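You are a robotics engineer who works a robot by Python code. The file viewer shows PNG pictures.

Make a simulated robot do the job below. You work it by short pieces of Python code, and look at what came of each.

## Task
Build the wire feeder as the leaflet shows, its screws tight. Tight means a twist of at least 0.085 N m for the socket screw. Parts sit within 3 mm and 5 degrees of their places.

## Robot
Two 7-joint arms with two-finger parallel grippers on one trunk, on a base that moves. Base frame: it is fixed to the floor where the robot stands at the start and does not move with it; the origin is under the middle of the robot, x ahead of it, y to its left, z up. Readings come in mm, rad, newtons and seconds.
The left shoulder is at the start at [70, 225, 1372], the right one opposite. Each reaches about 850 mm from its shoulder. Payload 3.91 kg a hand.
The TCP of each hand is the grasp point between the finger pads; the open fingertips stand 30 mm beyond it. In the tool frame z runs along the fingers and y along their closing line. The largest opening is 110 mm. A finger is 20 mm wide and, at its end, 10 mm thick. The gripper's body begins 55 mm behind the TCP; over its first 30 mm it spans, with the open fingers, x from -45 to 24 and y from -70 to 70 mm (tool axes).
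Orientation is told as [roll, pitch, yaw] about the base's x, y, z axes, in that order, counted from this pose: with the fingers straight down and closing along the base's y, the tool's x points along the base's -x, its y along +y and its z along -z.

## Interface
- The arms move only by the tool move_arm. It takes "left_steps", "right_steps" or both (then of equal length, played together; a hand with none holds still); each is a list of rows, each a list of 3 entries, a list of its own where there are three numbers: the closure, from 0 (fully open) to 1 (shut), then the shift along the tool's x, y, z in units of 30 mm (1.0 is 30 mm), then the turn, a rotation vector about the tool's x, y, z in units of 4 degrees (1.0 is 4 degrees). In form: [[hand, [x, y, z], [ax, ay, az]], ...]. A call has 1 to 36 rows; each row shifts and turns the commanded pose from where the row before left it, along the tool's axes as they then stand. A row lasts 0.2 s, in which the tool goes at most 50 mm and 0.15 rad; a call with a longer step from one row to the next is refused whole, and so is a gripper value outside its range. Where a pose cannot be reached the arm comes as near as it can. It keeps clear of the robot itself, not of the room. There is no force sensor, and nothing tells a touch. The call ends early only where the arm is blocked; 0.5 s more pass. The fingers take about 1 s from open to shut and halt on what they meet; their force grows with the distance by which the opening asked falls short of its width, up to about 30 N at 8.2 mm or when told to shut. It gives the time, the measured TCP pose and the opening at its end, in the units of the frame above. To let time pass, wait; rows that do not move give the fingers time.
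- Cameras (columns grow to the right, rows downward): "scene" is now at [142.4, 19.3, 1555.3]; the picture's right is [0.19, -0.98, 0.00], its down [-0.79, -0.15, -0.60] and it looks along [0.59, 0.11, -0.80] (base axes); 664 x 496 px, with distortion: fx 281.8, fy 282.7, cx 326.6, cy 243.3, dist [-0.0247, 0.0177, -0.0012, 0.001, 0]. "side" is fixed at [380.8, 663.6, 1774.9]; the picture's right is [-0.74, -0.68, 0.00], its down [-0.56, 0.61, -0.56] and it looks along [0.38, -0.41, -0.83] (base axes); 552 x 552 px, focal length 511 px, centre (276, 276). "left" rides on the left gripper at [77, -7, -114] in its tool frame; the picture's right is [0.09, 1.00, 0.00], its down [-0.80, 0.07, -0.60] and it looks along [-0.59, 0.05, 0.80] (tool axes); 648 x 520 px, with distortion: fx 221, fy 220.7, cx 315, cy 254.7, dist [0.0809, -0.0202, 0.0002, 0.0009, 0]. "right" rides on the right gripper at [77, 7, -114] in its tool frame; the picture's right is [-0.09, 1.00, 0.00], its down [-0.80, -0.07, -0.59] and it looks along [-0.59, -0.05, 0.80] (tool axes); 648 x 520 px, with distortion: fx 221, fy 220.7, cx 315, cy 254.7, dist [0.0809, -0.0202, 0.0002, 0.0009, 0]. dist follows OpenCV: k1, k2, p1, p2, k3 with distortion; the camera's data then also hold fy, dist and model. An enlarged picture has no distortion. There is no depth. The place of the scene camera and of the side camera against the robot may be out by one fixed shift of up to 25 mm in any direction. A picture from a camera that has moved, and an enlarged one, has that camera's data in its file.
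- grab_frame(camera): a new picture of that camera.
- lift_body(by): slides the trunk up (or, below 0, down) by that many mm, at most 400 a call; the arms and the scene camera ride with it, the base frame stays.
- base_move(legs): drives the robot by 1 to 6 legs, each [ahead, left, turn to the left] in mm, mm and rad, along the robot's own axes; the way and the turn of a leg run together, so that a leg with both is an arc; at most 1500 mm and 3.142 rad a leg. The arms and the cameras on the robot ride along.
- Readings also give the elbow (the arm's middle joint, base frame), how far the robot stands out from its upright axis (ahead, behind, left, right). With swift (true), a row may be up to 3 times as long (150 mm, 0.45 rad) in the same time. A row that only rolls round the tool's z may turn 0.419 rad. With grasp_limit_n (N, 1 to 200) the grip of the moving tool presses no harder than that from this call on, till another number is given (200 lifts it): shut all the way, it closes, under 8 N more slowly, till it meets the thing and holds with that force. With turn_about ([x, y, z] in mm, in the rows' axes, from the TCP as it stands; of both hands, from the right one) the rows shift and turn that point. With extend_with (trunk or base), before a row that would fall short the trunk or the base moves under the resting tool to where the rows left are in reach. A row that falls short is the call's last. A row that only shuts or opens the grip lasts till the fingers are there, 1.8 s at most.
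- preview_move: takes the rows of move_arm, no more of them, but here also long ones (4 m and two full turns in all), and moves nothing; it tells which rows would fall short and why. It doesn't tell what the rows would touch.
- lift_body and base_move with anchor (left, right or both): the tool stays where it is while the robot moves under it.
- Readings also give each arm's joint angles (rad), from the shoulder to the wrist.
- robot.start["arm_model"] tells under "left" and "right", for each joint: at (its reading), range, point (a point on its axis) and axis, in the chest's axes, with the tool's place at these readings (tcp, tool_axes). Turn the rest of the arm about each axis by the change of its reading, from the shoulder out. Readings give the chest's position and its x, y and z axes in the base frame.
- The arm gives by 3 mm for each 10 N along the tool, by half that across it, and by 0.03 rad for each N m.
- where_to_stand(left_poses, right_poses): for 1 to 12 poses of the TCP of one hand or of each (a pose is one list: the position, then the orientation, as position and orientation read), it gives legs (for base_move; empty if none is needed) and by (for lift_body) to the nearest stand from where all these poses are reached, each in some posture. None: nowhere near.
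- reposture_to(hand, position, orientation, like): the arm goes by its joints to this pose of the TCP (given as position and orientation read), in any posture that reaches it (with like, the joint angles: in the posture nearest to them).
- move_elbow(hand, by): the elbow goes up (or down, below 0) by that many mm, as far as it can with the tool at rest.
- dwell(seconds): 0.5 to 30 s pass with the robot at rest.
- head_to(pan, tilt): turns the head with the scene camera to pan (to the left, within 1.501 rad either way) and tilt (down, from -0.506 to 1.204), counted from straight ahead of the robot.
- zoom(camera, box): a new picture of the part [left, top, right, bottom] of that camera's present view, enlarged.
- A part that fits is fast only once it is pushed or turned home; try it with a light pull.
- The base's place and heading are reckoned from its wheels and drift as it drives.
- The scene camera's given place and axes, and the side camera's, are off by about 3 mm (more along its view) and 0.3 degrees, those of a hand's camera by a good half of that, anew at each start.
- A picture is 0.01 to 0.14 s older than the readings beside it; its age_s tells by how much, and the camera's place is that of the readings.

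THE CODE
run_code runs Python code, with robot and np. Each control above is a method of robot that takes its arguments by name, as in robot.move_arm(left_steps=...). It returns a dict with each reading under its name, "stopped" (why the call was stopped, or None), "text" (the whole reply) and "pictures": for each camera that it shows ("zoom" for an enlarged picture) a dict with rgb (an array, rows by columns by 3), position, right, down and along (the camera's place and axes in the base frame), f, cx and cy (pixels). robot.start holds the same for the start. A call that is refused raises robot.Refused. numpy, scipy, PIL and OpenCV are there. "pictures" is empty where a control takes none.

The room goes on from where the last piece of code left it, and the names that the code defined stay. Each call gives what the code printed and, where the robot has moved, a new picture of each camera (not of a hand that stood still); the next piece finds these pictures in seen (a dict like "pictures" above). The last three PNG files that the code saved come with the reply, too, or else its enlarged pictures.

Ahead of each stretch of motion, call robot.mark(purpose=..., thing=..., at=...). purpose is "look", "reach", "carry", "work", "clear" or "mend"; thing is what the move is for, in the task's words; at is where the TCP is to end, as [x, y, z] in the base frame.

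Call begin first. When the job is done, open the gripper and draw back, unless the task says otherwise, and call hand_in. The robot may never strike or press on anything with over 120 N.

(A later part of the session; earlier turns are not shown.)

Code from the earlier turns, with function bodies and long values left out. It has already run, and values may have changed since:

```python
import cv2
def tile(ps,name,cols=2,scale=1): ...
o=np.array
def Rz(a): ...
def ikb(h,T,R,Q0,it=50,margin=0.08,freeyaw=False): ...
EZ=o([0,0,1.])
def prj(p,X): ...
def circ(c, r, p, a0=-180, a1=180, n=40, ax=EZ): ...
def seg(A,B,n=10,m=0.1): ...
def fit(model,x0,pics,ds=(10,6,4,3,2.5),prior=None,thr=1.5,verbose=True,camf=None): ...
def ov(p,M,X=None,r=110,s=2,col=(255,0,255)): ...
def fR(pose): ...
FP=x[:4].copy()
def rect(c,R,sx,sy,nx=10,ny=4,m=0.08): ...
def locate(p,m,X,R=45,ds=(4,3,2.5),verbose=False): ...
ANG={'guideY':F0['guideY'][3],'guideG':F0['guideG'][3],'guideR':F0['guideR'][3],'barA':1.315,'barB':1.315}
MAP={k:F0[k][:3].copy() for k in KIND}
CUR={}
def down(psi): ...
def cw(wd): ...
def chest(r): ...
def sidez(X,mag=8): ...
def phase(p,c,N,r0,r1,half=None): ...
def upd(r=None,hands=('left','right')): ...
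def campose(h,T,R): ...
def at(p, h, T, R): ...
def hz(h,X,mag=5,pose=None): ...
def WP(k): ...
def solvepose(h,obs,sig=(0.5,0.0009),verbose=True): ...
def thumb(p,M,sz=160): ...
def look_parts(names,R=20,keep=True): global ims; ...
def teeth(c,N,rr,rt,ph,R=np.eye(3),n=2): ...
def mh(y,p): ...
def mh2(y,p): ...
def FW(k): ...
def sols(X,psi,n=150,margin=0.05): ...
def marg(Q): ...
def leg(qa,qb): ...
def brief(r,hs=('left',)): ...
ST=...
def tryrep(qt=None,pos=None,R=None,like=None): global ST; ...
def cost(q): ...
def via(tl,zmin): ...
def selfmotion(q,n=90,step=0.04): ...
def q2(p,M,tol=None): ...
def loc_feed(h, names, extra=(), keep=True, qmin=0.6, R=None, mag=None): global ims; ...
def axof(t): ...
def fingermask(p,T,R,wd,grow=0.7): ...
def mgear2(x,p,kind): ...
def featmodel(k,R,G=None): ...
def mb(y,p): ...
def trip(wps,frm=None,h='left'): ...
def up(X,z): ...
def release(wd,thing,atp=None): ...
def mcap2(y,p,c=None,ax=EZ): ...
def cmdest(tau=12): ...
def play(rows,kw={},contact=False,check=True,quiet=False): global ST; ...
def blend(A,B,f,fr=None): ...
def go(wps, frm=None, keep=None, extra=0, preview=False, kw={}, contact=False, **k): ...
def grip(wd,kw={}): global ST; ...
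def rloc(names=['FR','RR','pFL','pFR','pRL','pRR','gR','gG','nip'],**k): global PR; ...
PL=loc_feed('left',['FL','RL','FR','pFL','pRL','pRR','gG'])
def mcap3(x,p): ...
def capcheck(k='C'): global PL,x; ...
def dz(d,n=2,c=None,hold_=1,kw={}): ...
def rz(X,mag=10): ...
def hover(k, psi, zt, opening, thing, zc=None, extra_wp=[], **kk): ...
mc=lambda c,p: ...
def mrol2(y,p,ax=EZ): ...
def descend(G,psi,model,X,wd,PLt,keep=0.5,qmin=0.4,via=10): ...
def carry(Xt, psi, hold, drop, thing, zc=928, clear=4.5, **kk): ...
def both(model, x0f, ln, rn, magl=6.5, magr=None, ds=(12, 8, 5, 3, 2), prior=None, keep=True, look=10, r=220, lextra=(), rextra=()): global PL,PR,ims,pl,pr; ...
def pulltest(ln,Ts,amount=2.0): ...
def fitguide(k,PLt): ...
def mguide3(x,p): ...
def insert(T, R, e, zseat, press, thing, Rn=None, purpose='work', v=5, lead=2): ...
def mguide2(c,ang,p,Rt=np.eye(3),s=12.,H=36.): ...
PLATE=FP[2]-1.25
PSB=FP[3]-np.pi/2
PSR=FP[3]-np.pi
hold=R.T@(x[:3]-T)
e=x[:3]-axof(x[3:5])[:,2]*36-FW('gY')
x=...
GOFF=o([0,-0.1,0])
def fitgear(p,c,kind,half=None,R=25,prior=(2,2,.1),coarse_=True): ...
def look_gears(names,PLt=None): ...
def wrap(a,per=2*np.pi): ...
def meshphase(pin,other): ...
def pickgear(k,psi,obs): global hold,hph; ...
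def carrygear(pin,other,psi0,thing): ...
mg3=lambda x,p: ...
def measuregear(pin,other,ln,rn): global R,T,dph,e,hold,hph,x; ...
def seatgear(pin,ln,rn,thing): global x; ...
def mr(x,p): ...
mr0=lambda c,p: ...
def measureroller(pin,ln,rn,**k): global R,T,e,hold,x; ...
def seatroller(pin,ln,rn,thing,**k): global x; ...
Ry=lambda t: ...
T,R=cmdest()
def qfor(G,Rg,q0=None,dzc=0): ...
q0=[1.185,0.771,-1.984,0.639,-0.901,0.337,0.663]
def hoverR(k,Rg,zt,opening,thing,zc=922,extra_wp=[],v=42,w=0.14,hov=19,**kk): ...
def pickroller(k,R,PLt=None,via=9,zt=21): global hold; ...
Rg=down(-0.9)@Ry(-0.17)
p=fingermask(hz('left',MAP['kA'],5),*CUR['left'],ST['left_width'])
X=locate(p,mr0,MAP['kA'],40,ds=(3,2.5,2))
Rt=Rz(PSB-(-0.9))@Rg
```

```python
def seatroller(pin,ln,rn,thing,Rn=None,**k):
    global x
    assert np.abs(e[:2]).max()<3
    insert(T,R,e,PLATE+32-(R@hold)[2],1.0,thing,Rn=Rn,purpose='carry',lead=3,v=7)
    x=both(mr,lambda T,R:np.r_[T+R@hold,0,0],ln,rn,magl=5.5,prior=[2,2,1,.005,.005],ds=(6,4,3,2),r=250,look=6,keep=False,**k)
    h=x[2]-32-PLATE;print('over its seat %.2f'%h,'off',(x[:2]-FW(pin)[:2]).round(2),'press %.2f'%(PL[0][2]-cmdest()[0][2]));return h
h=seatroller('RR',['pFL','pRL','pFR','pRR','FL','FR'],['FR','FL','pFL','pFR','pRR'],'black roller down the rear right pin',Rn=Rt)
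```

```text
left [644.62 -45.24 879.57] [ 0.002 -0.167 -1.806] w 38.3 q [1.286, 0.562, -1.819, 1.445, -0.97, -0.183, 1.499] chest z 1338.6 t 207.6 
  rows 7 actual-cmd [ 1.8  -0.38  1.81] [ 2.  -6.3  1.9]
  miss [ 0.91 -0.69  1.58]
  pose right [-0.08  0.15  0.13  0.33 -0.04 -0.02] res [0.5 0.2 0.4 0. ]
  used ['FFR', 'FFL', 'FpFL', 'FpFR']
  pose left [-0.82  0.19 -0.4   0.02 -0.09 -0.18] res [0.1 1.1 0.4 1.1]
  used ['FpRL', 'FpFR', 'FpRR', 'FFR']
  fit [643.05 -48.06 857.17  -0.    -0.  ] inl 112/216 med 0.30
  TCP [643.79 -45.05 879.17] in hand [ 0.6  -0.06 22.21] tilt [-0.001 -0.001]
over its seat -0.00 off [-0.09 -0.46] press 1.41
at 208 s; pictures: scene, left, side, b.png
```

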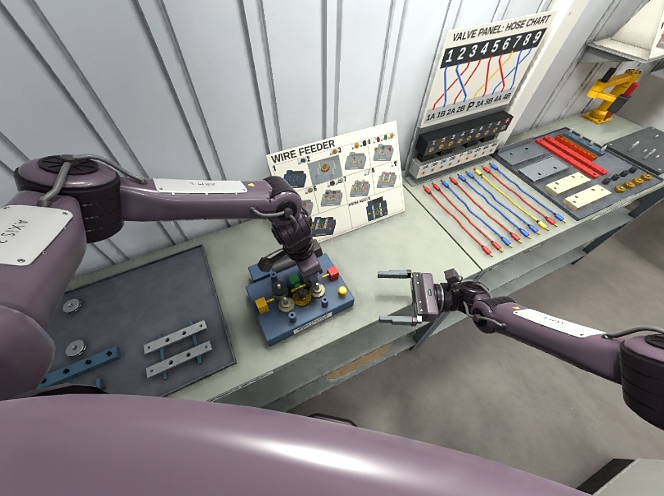

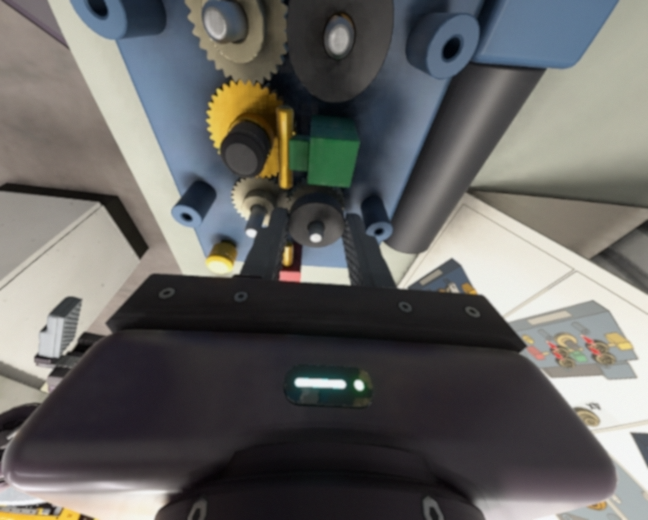

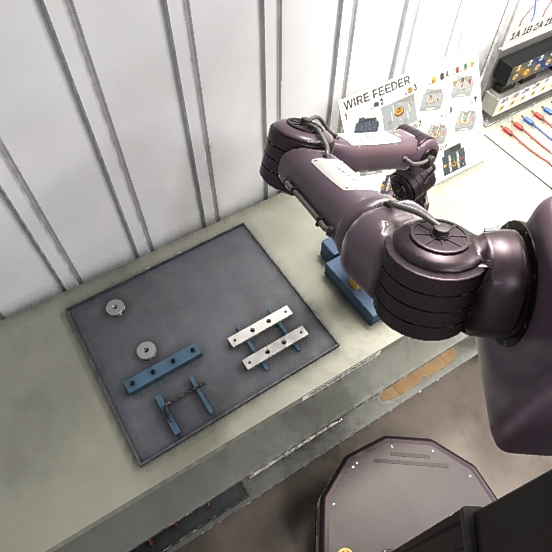

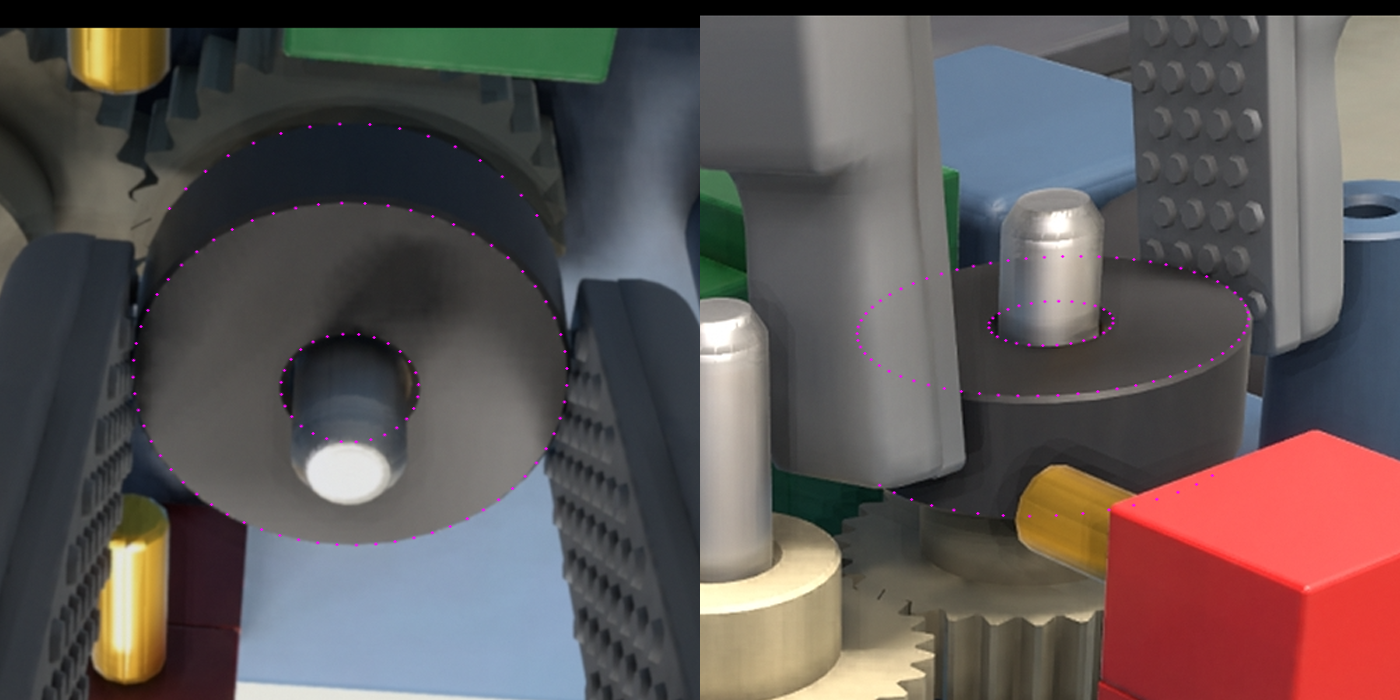

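```python
print(fR(FP).T@(FW('C')-FP[:3]))
release(43.5,'black roller on the rear right pin')
Rg=down(PSR)
hoverR('sB',Rg,21.5,52,'steel roller')
p=fingermask(hz('left',MAP['sB'],5),*CUR['left'],ST['left_width']);X=locate(p,mr0,MAP['sB'],40,ds=(3,2.5,2));print(X-MAP['sB'],q2(p,mr0(X,p)));tile([thumb(p,mr0(X,p),600)],'a.png',1)
```

```text
[ 0.     0.    30.333]
left [644.42 -43.94 876.26] [-0.002 -0.165 -1.806] w 43.6 q [1.283, 0.56, -1.82, 1.443, -0.967, -0.183, 1.497] chest z 1338.4 t 208.4 
left [888.37 512.77 837.36] [-0.001  0.002  2.909] w 51.3 q [1.105, 1.557, -2.107, 1.211, -0.593, 0.293, -1.094] chest z 1340.3 t 213.7 
  rows 22 actual-cmd [ 1.65  0.2  -0.39] [ 0.8 -1.5  1.1]
  miss [ 1.95  0.2  -0.44]
[ 1.15  -0.446  0.   ] 0.8888888888888888
at 214 s; pictures: scene, left, side, a.png
```

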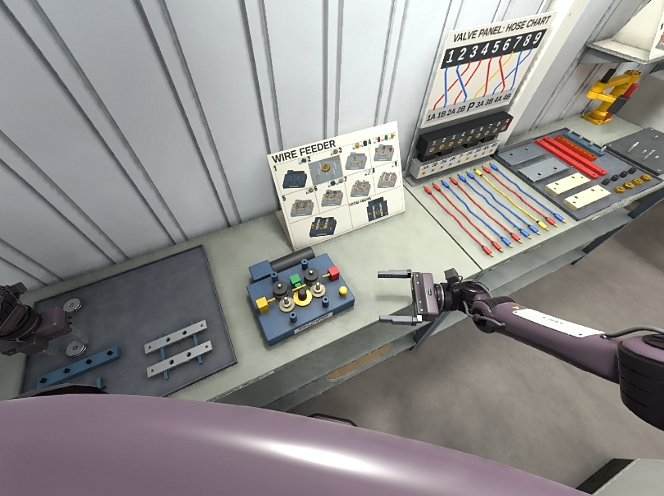

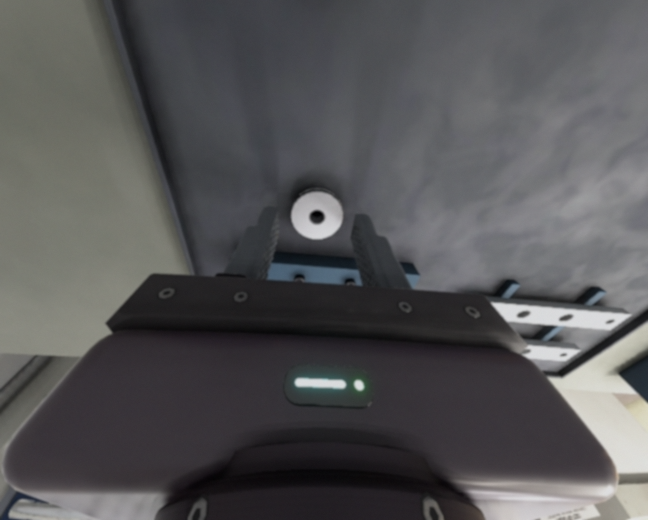

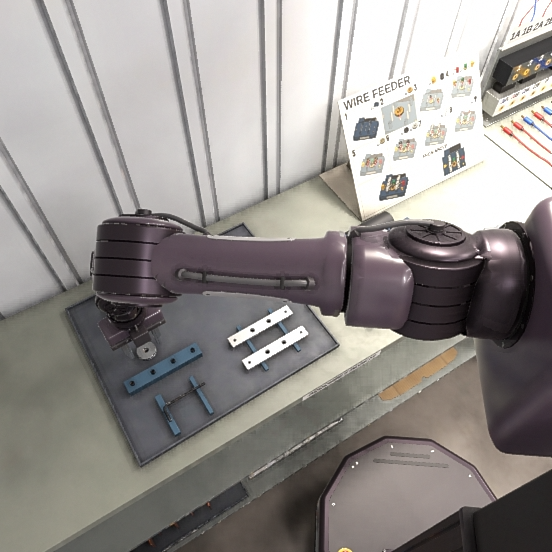

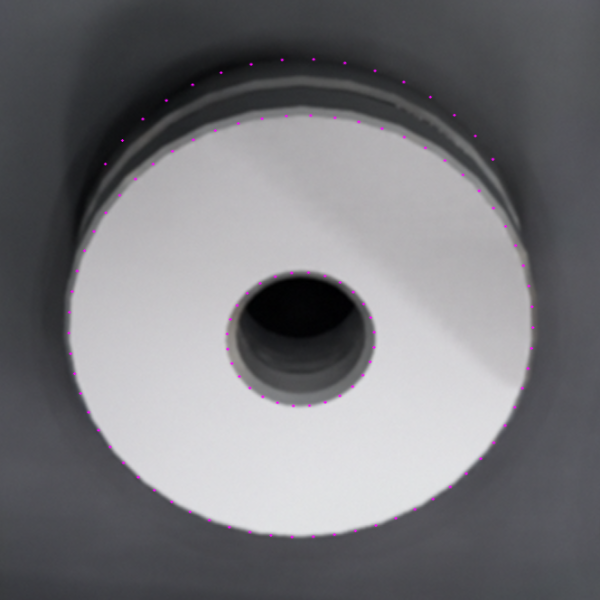

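```python
pickroller('sB',Rg,zt=20.8)
assert 36<ST['left_width']<40.5 and np.abs(hold[:2]).max()<2.5
Rt=down(PSR)
carry(FW('FL'),Rt,hold,12,'steel roller to the front left pin',zc=930,v=42,w=0.14)
measureroller('FL',['pFL','pRL','pFR','pRR','RL','FR','RR'],['FR','RR','RL','pFL','pFR','pRR'])
```

```text
part [ 1.15 -0.45  0.  ] q 0.90
left [887.34 512.58 817.73] [-0.001  0.     2.909] w 51.3 q [1.047, 1.494, -2.135, 1.162, -0.51, 0.319, -1.038] chest z 1340.3 t 214.7 
  rows 4 actual-cmd [ 0.53  0.51 -0.49] [ 1.  -1.   0.5]
  miss [-0.23  0.46 -0.37]
  before closing: part in hand [-0.1   0.08 20.43] q 0.80
left [887.32 512.5  817.53] [-0.001 -0.001  2.908] w 38.7 q [1.047, 1.494, -2.135, 1.162, -0.511, 0.321, -1.038] chest z 1340.3 t 215.7 
  in hand [ 0.04 -0.1  20.23] q 0.66
left [625.31  49.43 905.96] [-0.     0.     2.909] w 38.5 q [1.274, 0.726, -1.752, 1.749, -1.229, -0.288, 0.084] chest z 1338.5 t 221.0 
  rows 21 actual-cmd [1.18 0.13 0.31] [ 0.4 -0.2 -0.4]
  miss [1.37 0.11 0.39]
  pose right [ 0.4  -0.11  0.37  0.32 -0.23 -0.3 ] res [0.6 0.3 0.2 0.5 0.4 0.3]
  used ['FFR', 'FRR', 'FRL', 'FpFL', 'FpFR', 'FpRR']
  pose left [-0.11  0.06  0.1  -0.04 -0.04  0.09] res [0.7 0.9 0.7 2.1 1.2 1. ]
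  used ['FpRL', 'FpFR', 'FpRR', 'FRL', 'FFR', 'FRR']
  fit [624.61  49.67 884.59   0.01  -0.  ] inl 97/216 med 0.25
  TCP [625.2   49.49 906.07] in hand [-0.62 -0.04 21.48] tilt [ 0.005 -0.001]
  bottom to pin [0.62 0.32 3.74]
at 221 s; pictures: scene, left, side, a.png, b.png
```

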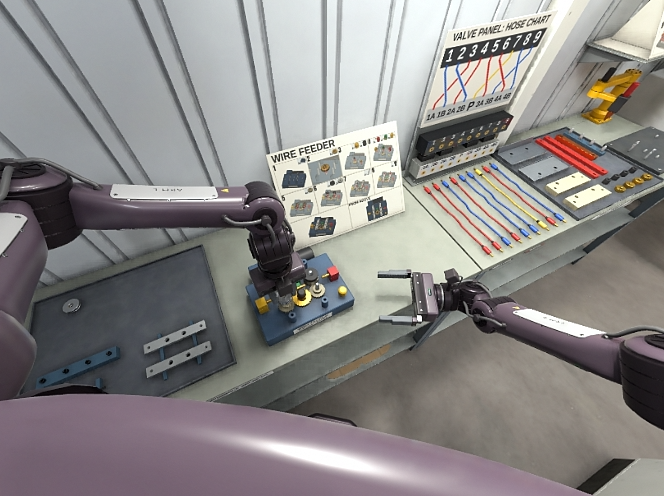

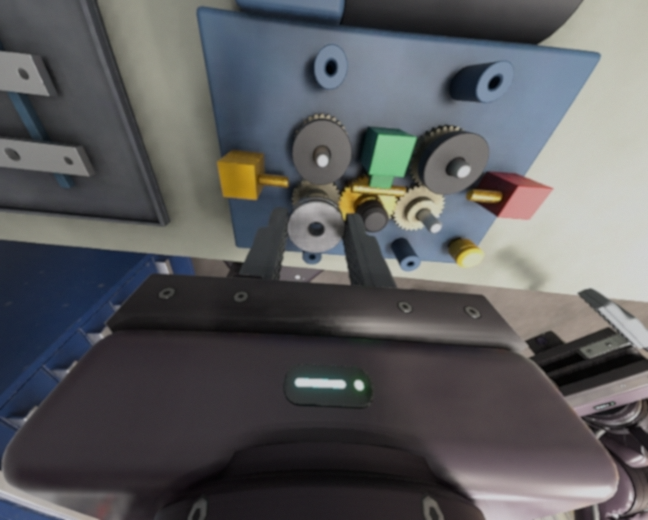

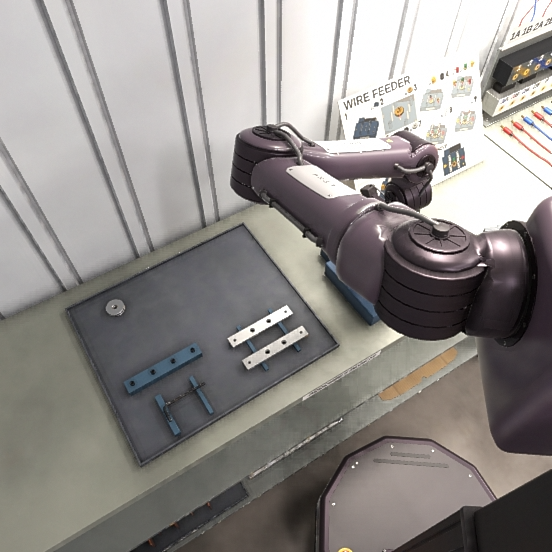

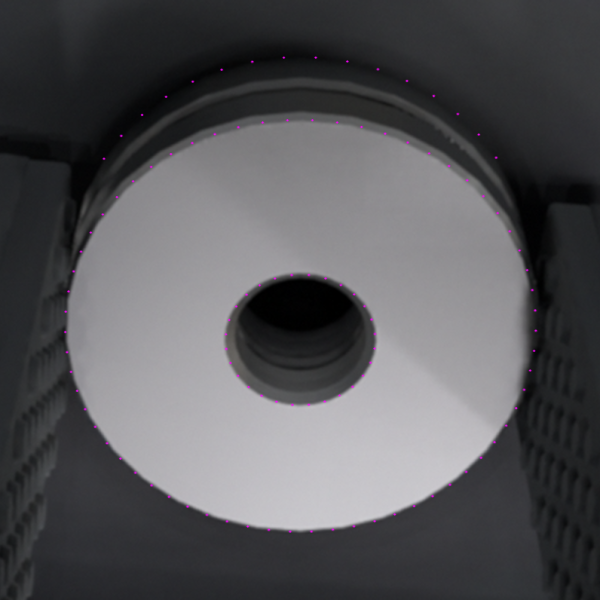

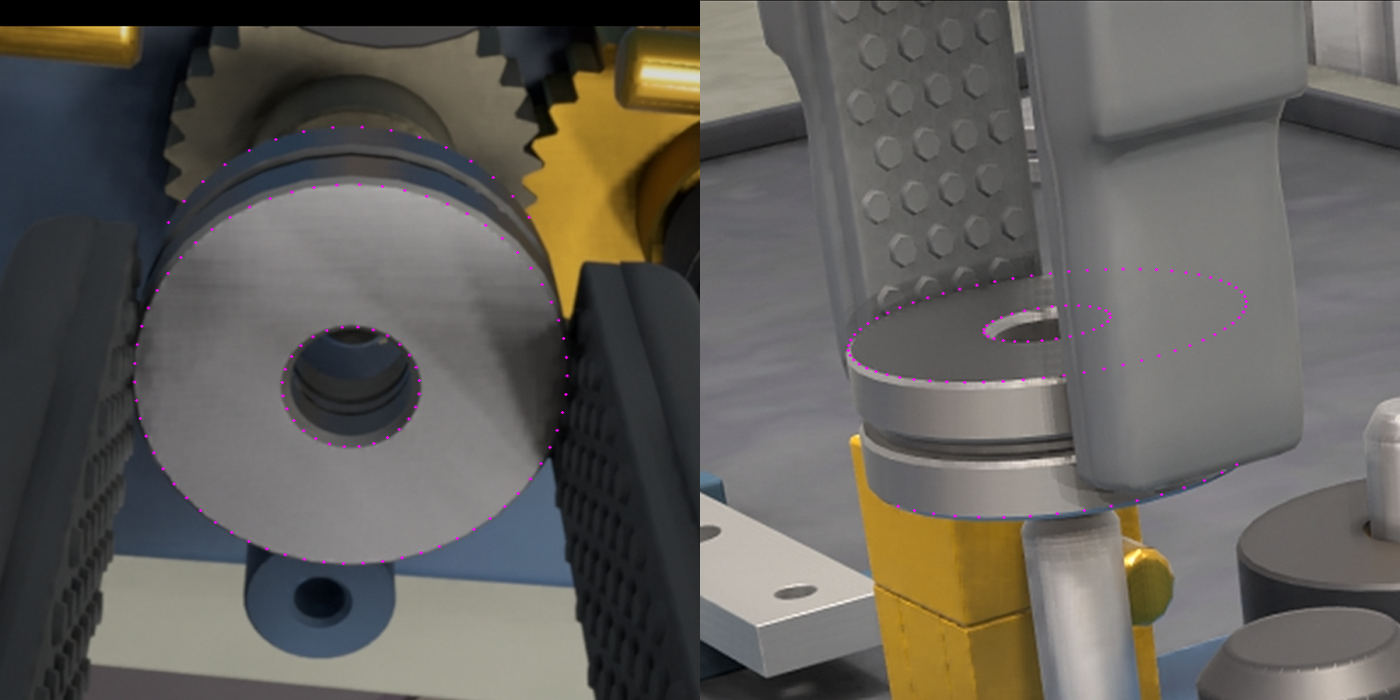

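```python
print(fR(FP).T@(FW('gY')-FP[:3]))
h=seatroller('FL',['pFL','pRL','pFR','pRR','RL','FR','RR'],['FR','RR','RL','pFL','pFR','pRR'],'steel roller down the front left pin',Rn=Rt)
```

```text
[-101.929   20.308   16.925]
left [624.37  49.27 878.25] [-0.001 -0.001  2.908] w 38.5 q [1.225, 0.703, -1.775, 1.689, -1.168, -0.312, 0.038] chest z 1338.6 t 222.5 
  rows 7 actual-cmd [0.57 0.23 0.87] [ 1.7  0.1 -1.4]
  miss [-0.2  0.1  0.6]
  pose right [ 0.26 -0.07  0.34  0.24 -0.27 -0.03] res [0.7 0.2 0.3 0.1 0.3]
  used ['FFR', 'FRR', 'FRL', 'FpFR', 'FpRR']
  pose left [ 0.16  0.49  0.58 -0.14 -0.12  0.42] res [0.3 1.  0.7 2.3 1.4 1.3]
  used ['FpRL', 'FpFR', 'FpRR', 'FRL', 'FFR', 'FRR']
  fit [623.89  49.98 857.29   0.01   0.  ] inl 82/216 med 0.39
  TCP [624.54  49.76 878.83] in hand [-0.67 -0.04 21.54] tilt [0.006 0.004]
over its seat 0.12 off [-0.11  0.57] press 1.45
at 223 s; pictures: scene, left, side, b.png
```

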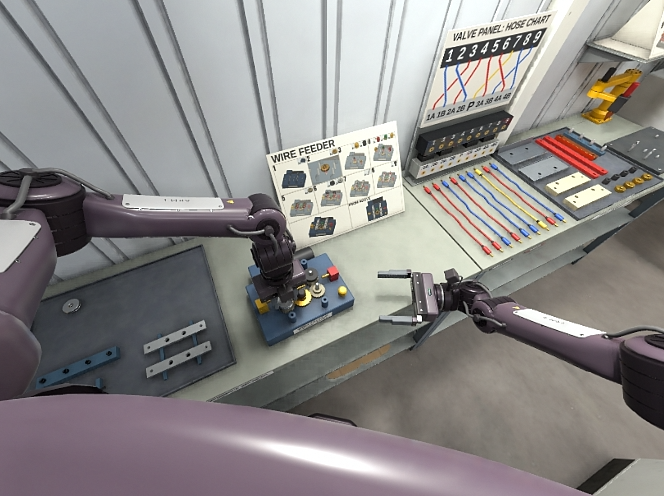

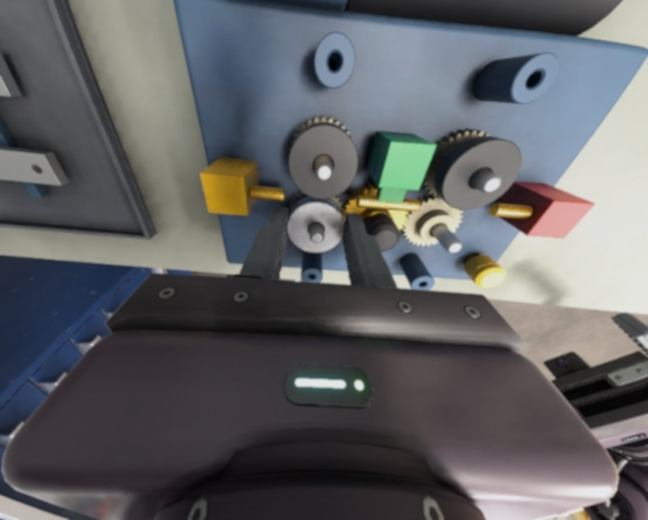

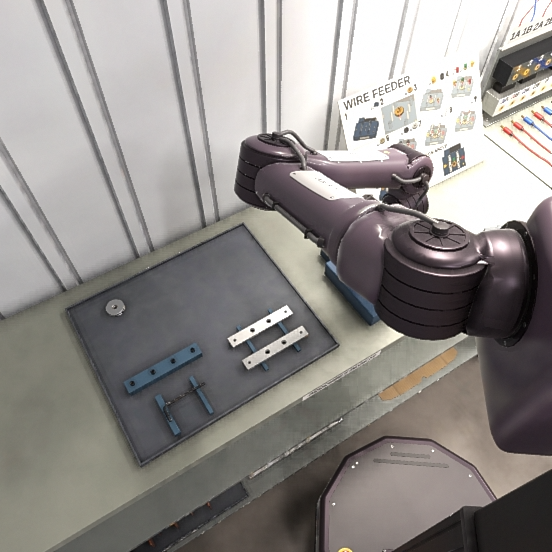

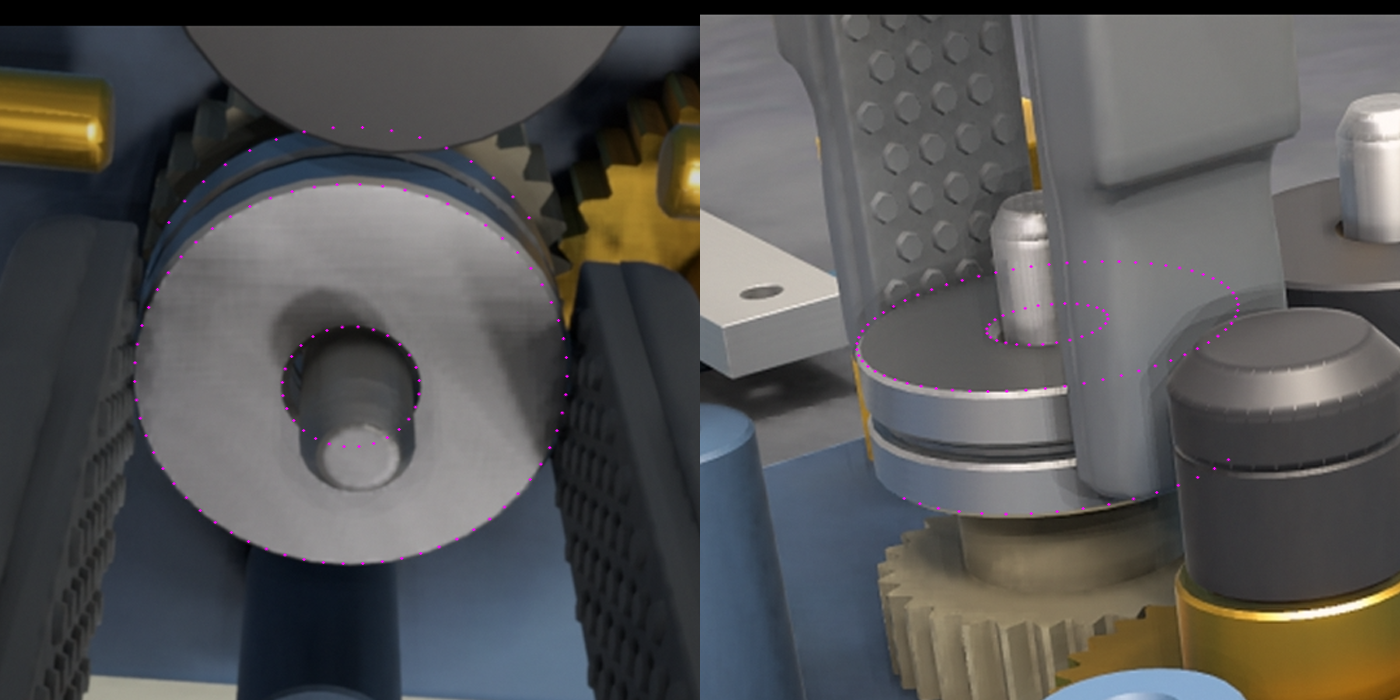

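```python
release(42.6,'steel roller on the front left pin')
Rg=down(-3.25)@Ry(0.2)
hoverR('sA',Rg,22.3,52,'second steel roller')
p=fingermask(hz('left',MAP['sA'],5),*CUR['left'],ST['left_width']);X=locate(p,mr0,MAP['sA'],40,ds=(3,2.5,2));print(X-MAP['sA'],q2(p,mr0(X,p)));tile([thumb(p,mr0(X,p),500)],'a.png',1)
```

```text
left [625.36  49.75 877.61] [ 0.    -0.002  2.908] w 42.1 q [1.223, 0.703, -1.775, 1.688, -1.166, -0.312, 0.037] chest z 1338.5 t 223.7 
left [1013.99  494.88  837.76] [0.004 0.203 3.036] w 52.5 q [0.972, 1.286, -2.025, 0.728, -0.443, 0.443, -0.918] chest z 1337.1 t 229.3 
  rows 22 actual-cmd [-0.28  0.98 -0.32] [-3.4 -2.2  1.7]
  miss [-0.4   1.18 -0.4 ]
[ 0.621 -0.121  0.   ] 0.7222222222222222
at 229 s; pictures: scene, left, side, a.png
```

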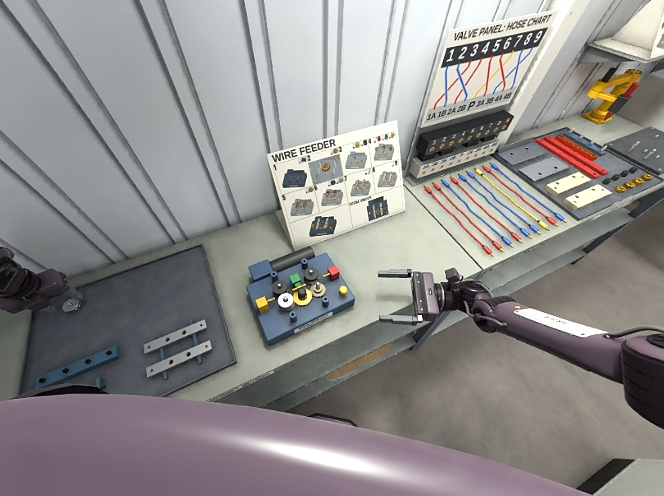

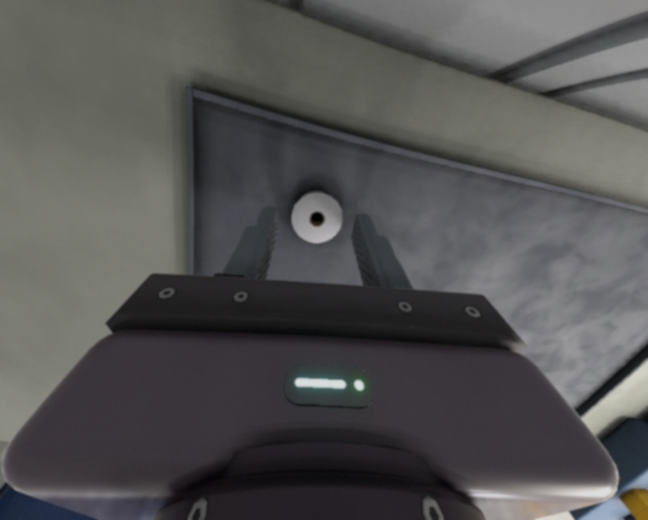

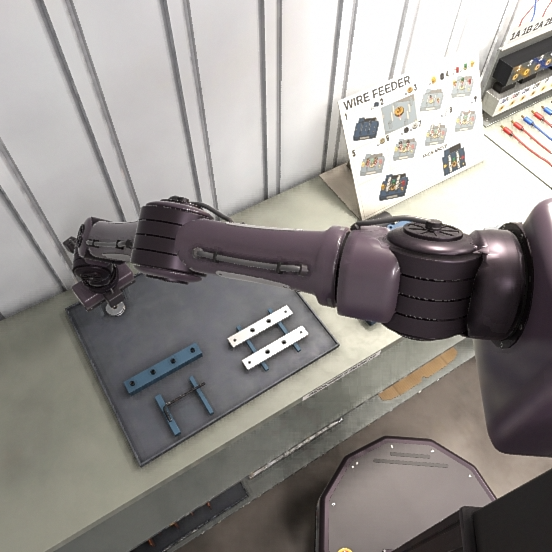

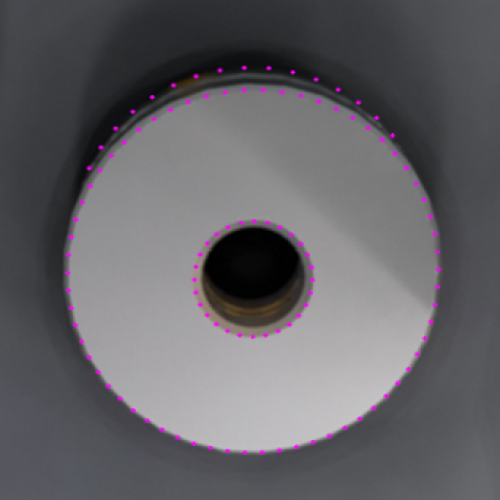

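```python
Rt=down(PSR)@Ry(0.2)
qq=qfor(up(FW('FR'),930),Rt,[1.274,0.726,-1.752,1.749,-1.229,-0.288,0.084]);print(qq);assert qq[1]<0.002
T,R=cmdest();trip([(up(T,920),None),(up((T+FW('FR'))/2,925),None),(up(FW('FR'),932),Rt),(up(FW('FR'),878),None)])
pickroller('sA',Rg,zt=22)
assert 36<ST['left_width']<40.5 and np.abs(hold[:2]).max()<2.5
carry(FW('FR'),Rt,hold,12,'steel roller to the front right pin',zc=932,v=42,w=0.14)
measureroller('FR',['pFL','pRL','pFR','pRR','RL','FL','RR'],['FL','RR','RL','pFL','pFR','pRR'])
```

```text
(array([ 1.34,  0.41, -1.75,  1.55, -1.35, -0.4 ,  0.25]), np.float64(0.0))
every row is in reach
  part [ 0.62 -0.12  0.  ] q 0.71
left [1015.42  493.17  819.98] [0.005 0.201 3.035] w 52.5 q [0.885, 1.213, -2.011, 0.627, -0.384, 0.487, -0.869] chest z 1337.1 t 230.6 
  rows 4 actual-cmd [0.21 0.04 0.86] [-6.2 -0.7  1.5]
  miss [ 0.35 -0.41  1.12]
  before closing: part in hand [-0.73 -0.4  23.  ] q 0.77
left [1015.59  492.46  818.7 ] [-0.003  0.205  3.035] w 38.7 q [0.888, 1.211, -2.011, 0.632, -0.387, 0.475, -0.869] chest z 1337.1 t 231.3 
  in hand [-0.59 -0.06 21.74] q 0.73
left [600.87 -37.54 906.24] [-0.004  0.2    2.908] w 38.6 q [1.377, 0.367, -1.885, 1.539, -1.237, -0.365, 0.276] chest z 1339.4 t 237.2 
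  rows 25 actual-cmd [ 1.06 -0.09 -0.36] [ 3.3 -0.6  0. ]
  miss [ 1.29 -0.2  -0.53]
  pose right [ 0.52  0.35 -0.15 -0.15  0.17 -0.01] res [0.8 0.1 0.3 0.3 1.1]
  used ['FFL', 'FRR', 'FpFL', 'FpFR', 'FpRR']
  pose left [-0.55 -0.28 -0.24 -0.23  0.18  0.04] res [1.9 1.6 0.7 1.1 2.6 2.8 1. ]
  used ['FpFL', 'FpRL', 'FpFR', 'FpRR', 'FRL', 'FFL', 'FRR']
  fit [603.79 -38.52 883.85   0.01   0.01] inl 105/216 med 0.43
  TCP [600.32 -37.82 906.  ] in hand [-0.93 -0.05 22.41] tilt [0.008 0.008]
  bottom to pin [ 0.47 -0.29  3.01]
at 237 s; pictures: scene, left, side, a.png, b.png
```

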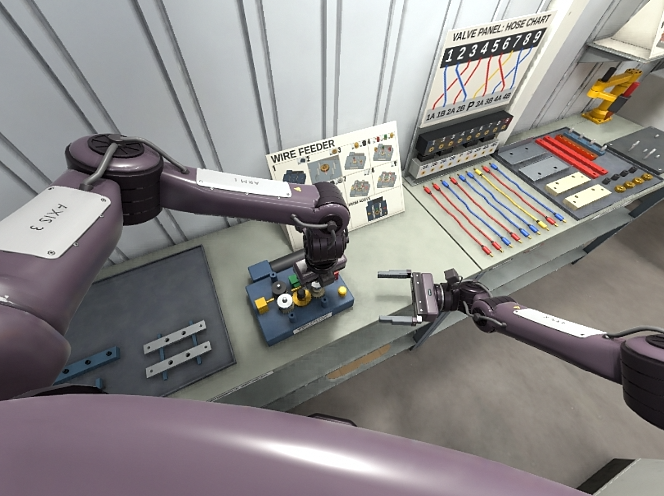

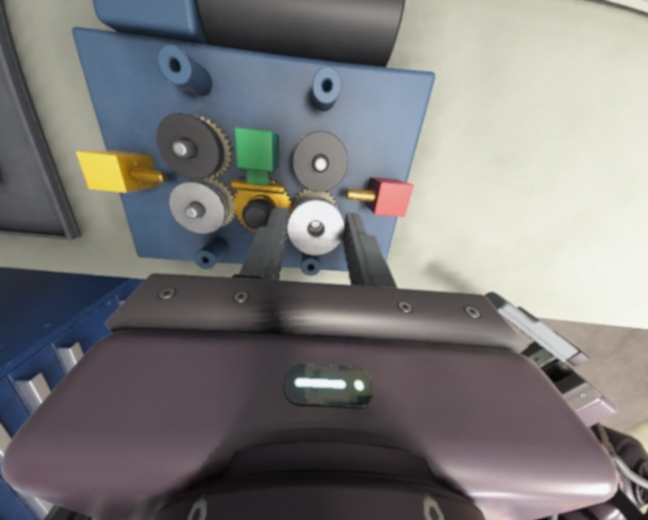

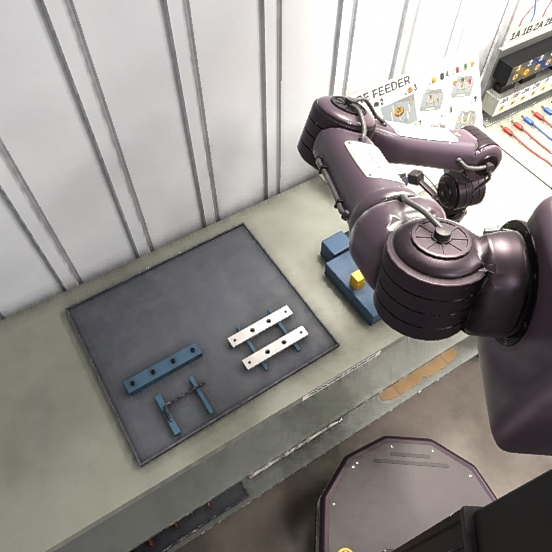

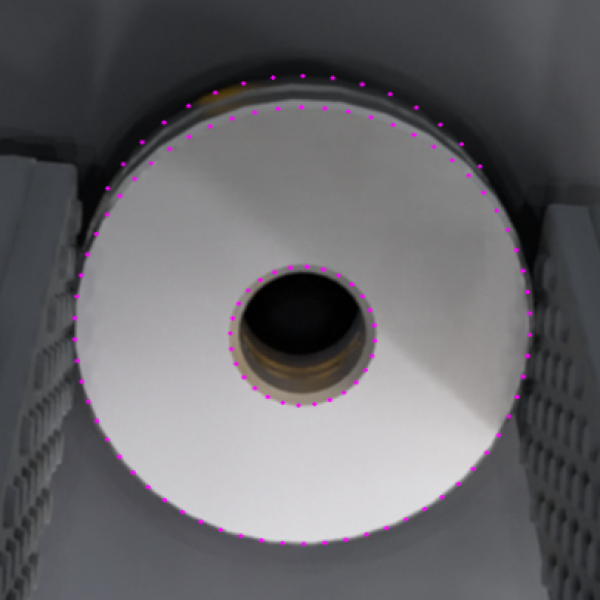

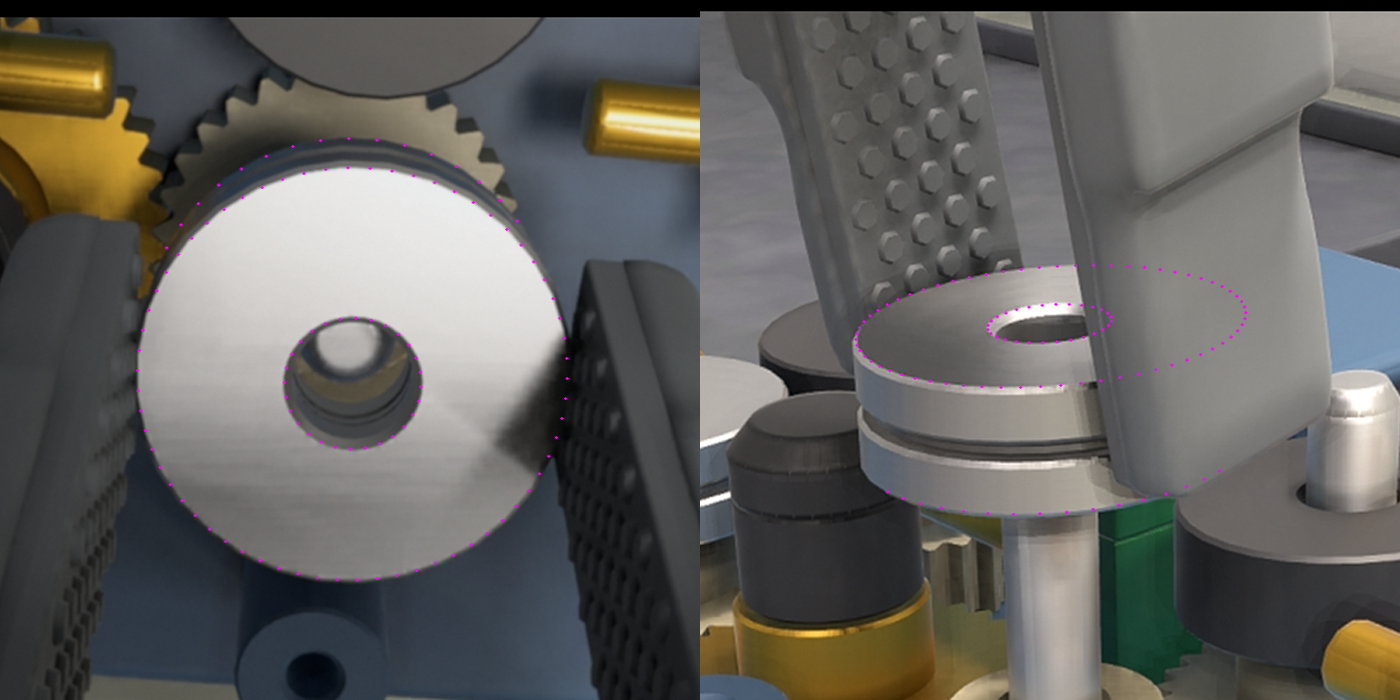

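```python
h=seatroller('FR',['pFL','pRL','pFR','pRR','RL','FL','RR'],['FL','RR','RL','pFL','pFR','pRR'],'steel roller down the front right pin',Rn=axof(-0.5*x[3:5])@R)
```

```text
left [600.13 -37.35 879.32] [-0.001  0.207  2.91 ] w 38.6 q [1.328, 0.347, -1.911, 1.489, -1.178, -0.398, 0.243] chest z 1339.4 t 238.7 
  rows 7 actual-cmd [0.72 0.   0.63] [ 1.5 -3.   0.7]
  miss [0.27 0.19 1.  ]
  pose right [ 0.54  0.36 -0.24 -0.19  0.27 -0.09] res [1.  0.1 0.3 0.4 1.2]
  used ['FFL', 'FRR', 'FpFL', 'FpFR', 'FpRR']
  pose left [-0.46  0.72  0.21  0.13  0.47 -0.68] res [2.8 1.4 1.5 1.3 0.8]
  used ['FpRL', 'FpRR', 'FRL', 'FFL', 'FRR']
  fit [603.26 -37.4  857.16   0.01  -0.  ] inl 84/216 med 0.41
  TCP [599.67 -36.63 879.53] in hand [-1.   -0.06 22.65] tilt [ 0.006 -0.001]
over its seat -0.01 off [0.03 0.73] press 0.84
at 239 s; pictures: scene, left, side, b.png
```

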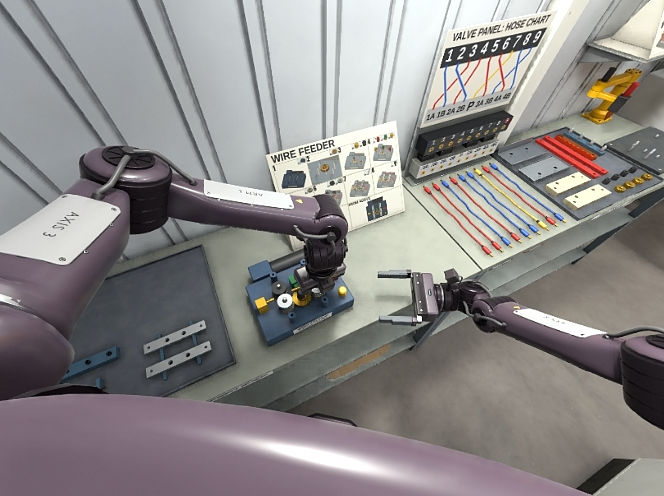

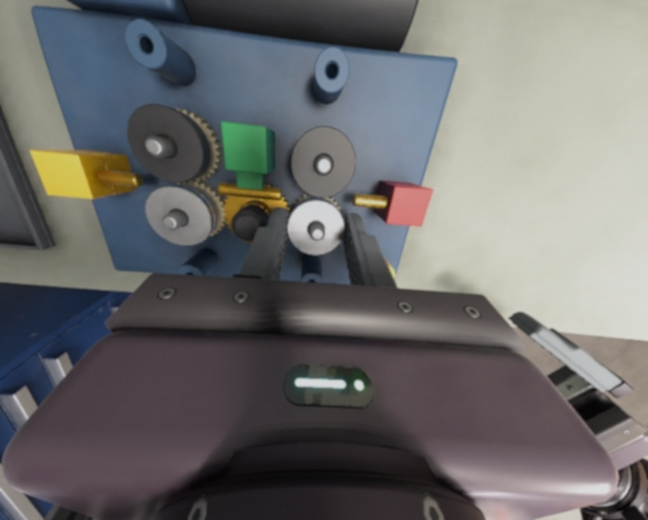

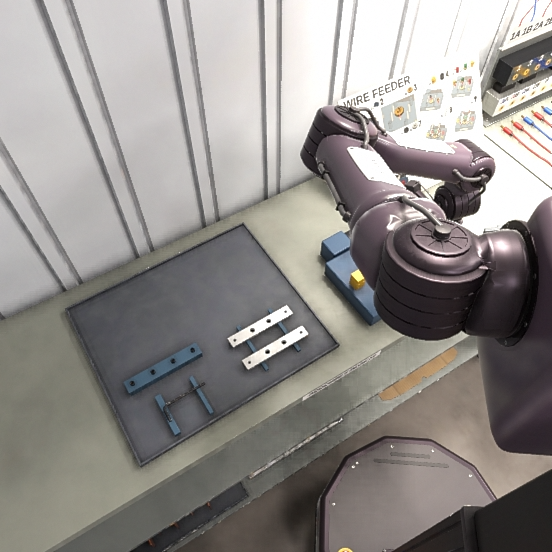

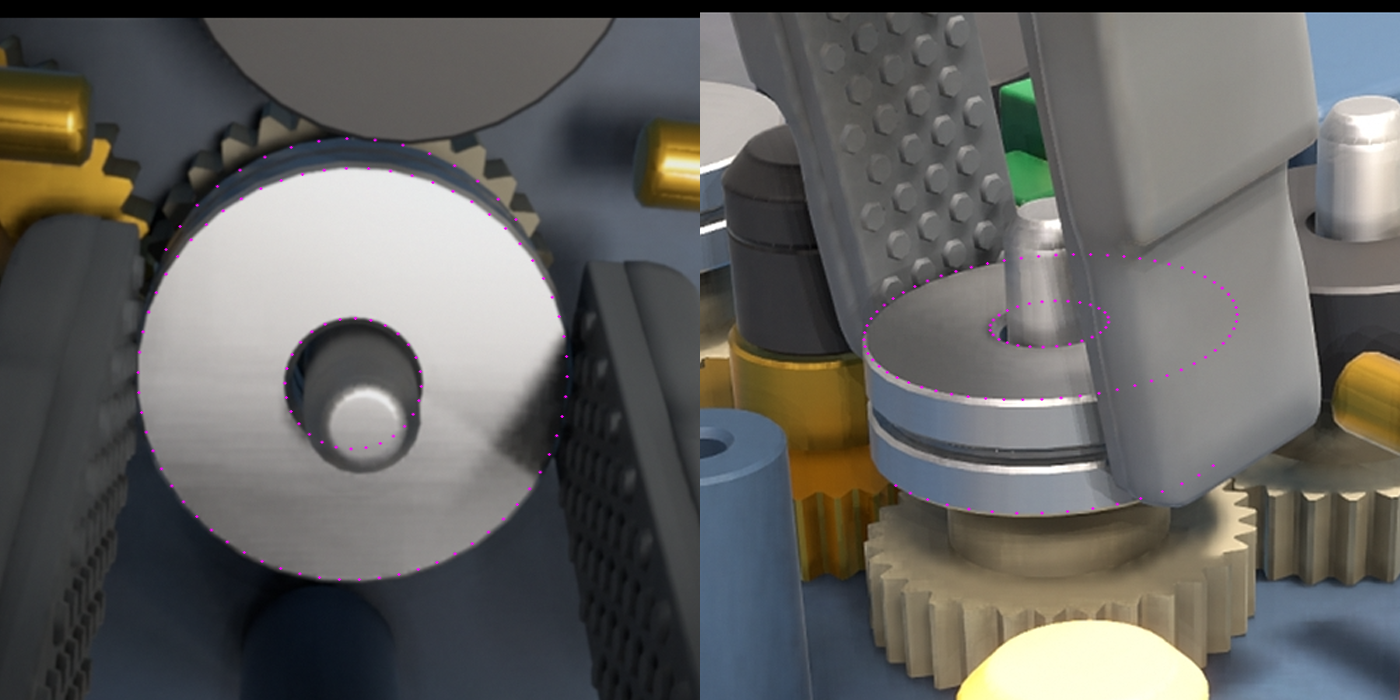

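```python
release(42.6,'steel roller on the front right pin')
for k in('barA','barB'):MAP[k][2]=801.1
Rg=down(ANG['barB']-np.pi);print(ANG)
hoverR('barB',Rg,25,36,'bar',hov=17)
def bodymask(p,T,R,wd):
    p=fingermask(p,T,R,wd);m=p['mask'].astype(np.uint8)
    P=o([T+R@o([x,y,z]) for x in(25.5,-45) for y in(75,-75) for z in(-54,-75)]);cv2.fillConvexPoly(m,cv2.convexHull(np.round(prj(p,P)).astype(np.int32)),0);p['mask']=m>0;return p
def mb(x,p,side=True):
    # x: top centre, tilt x, tilt y, yaw
    c=o(x[:3],float);A=axof(x[3:5])@Rz(x[5]);ax=A[:,2];out=[rect(c,A,74.85,11.85,nx=24,ny=6,m=0.05)]
    for s in(1,-1):out+=[circ(c+A[:,0]*s*20.5,5.5,p,n=24,ax=ax),circ(c+A[:,0]*s*64,3.37,p,n=20,ax=ax)]
    d=A.T@(p['position']-c)
    if abs(d[1])>30:s=np.sign(d[1]);out.append(seg(c+A@o([75,s*12,-5.85]),c+A@o([-75,s*12,-5.85]),24,.05))
    if abs(d[0])>110:s=np.sign(d[0]);out.append(seg(c+A@o([s*75,12,-5.85]),c+A@o([s*75,-12,-5.85]),6))
    return np.vstack(out)
T,R=CUR['left'];c=MAP['barB'];p=bodymask(hz('left',c+R[:,0]*22,1.9),T,R,ST['left_width'])
X=locate(p,lambda c,p:mb(np.r_[c,0,0,ANG['barB']],p),c,14)
x=fit(mb,np.r_[X,0,0,ANG['barB']],[p],ds=(5,4,3,2),prior=[3,3,3,.001,.001,.05]);print(x)
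tile([ov(p,mb(x,p),X=c+R[:,0]*22,r=260,s=2)],'a.png',1)
```

```text
left [599.59 -37.41 878.86] [-0.003  0.205  2.909] w 42.7 q [1.328, 0.346, -1.913, 1.485, -1.178, -0.396, 0.241] chest z 1339.4 t 239.9 
{'guideY': np.float64(0.6857463775824574), 'guideG': np.float64(1.1480956816100907), 'guideR': np.float64(-2.9515145297435526), 'barA': 1.315, 'barB': 1.315}
left [692.7  324.13 844.08] [ 0.001  0.002 -1.827] w 36.5 q [1.056, 1.517, -1.972, 1.979, -0.703, -0.349, 0.944] chest z 1340.4 t 244.6 
  rows 19 actual-cmd [1.08 0.15 0.86] [ 1.1 -1.3 -0.5]
  miss [1.22 0.19 0.98]
  fit [692.08 324.89 802.11   0.    -0.     1.32] inl 112/148 med 0.37
[692.075 324.888 802.106   0.     -0.      1.318]
at 245 s; pictures: scene, left, side, a.png
```

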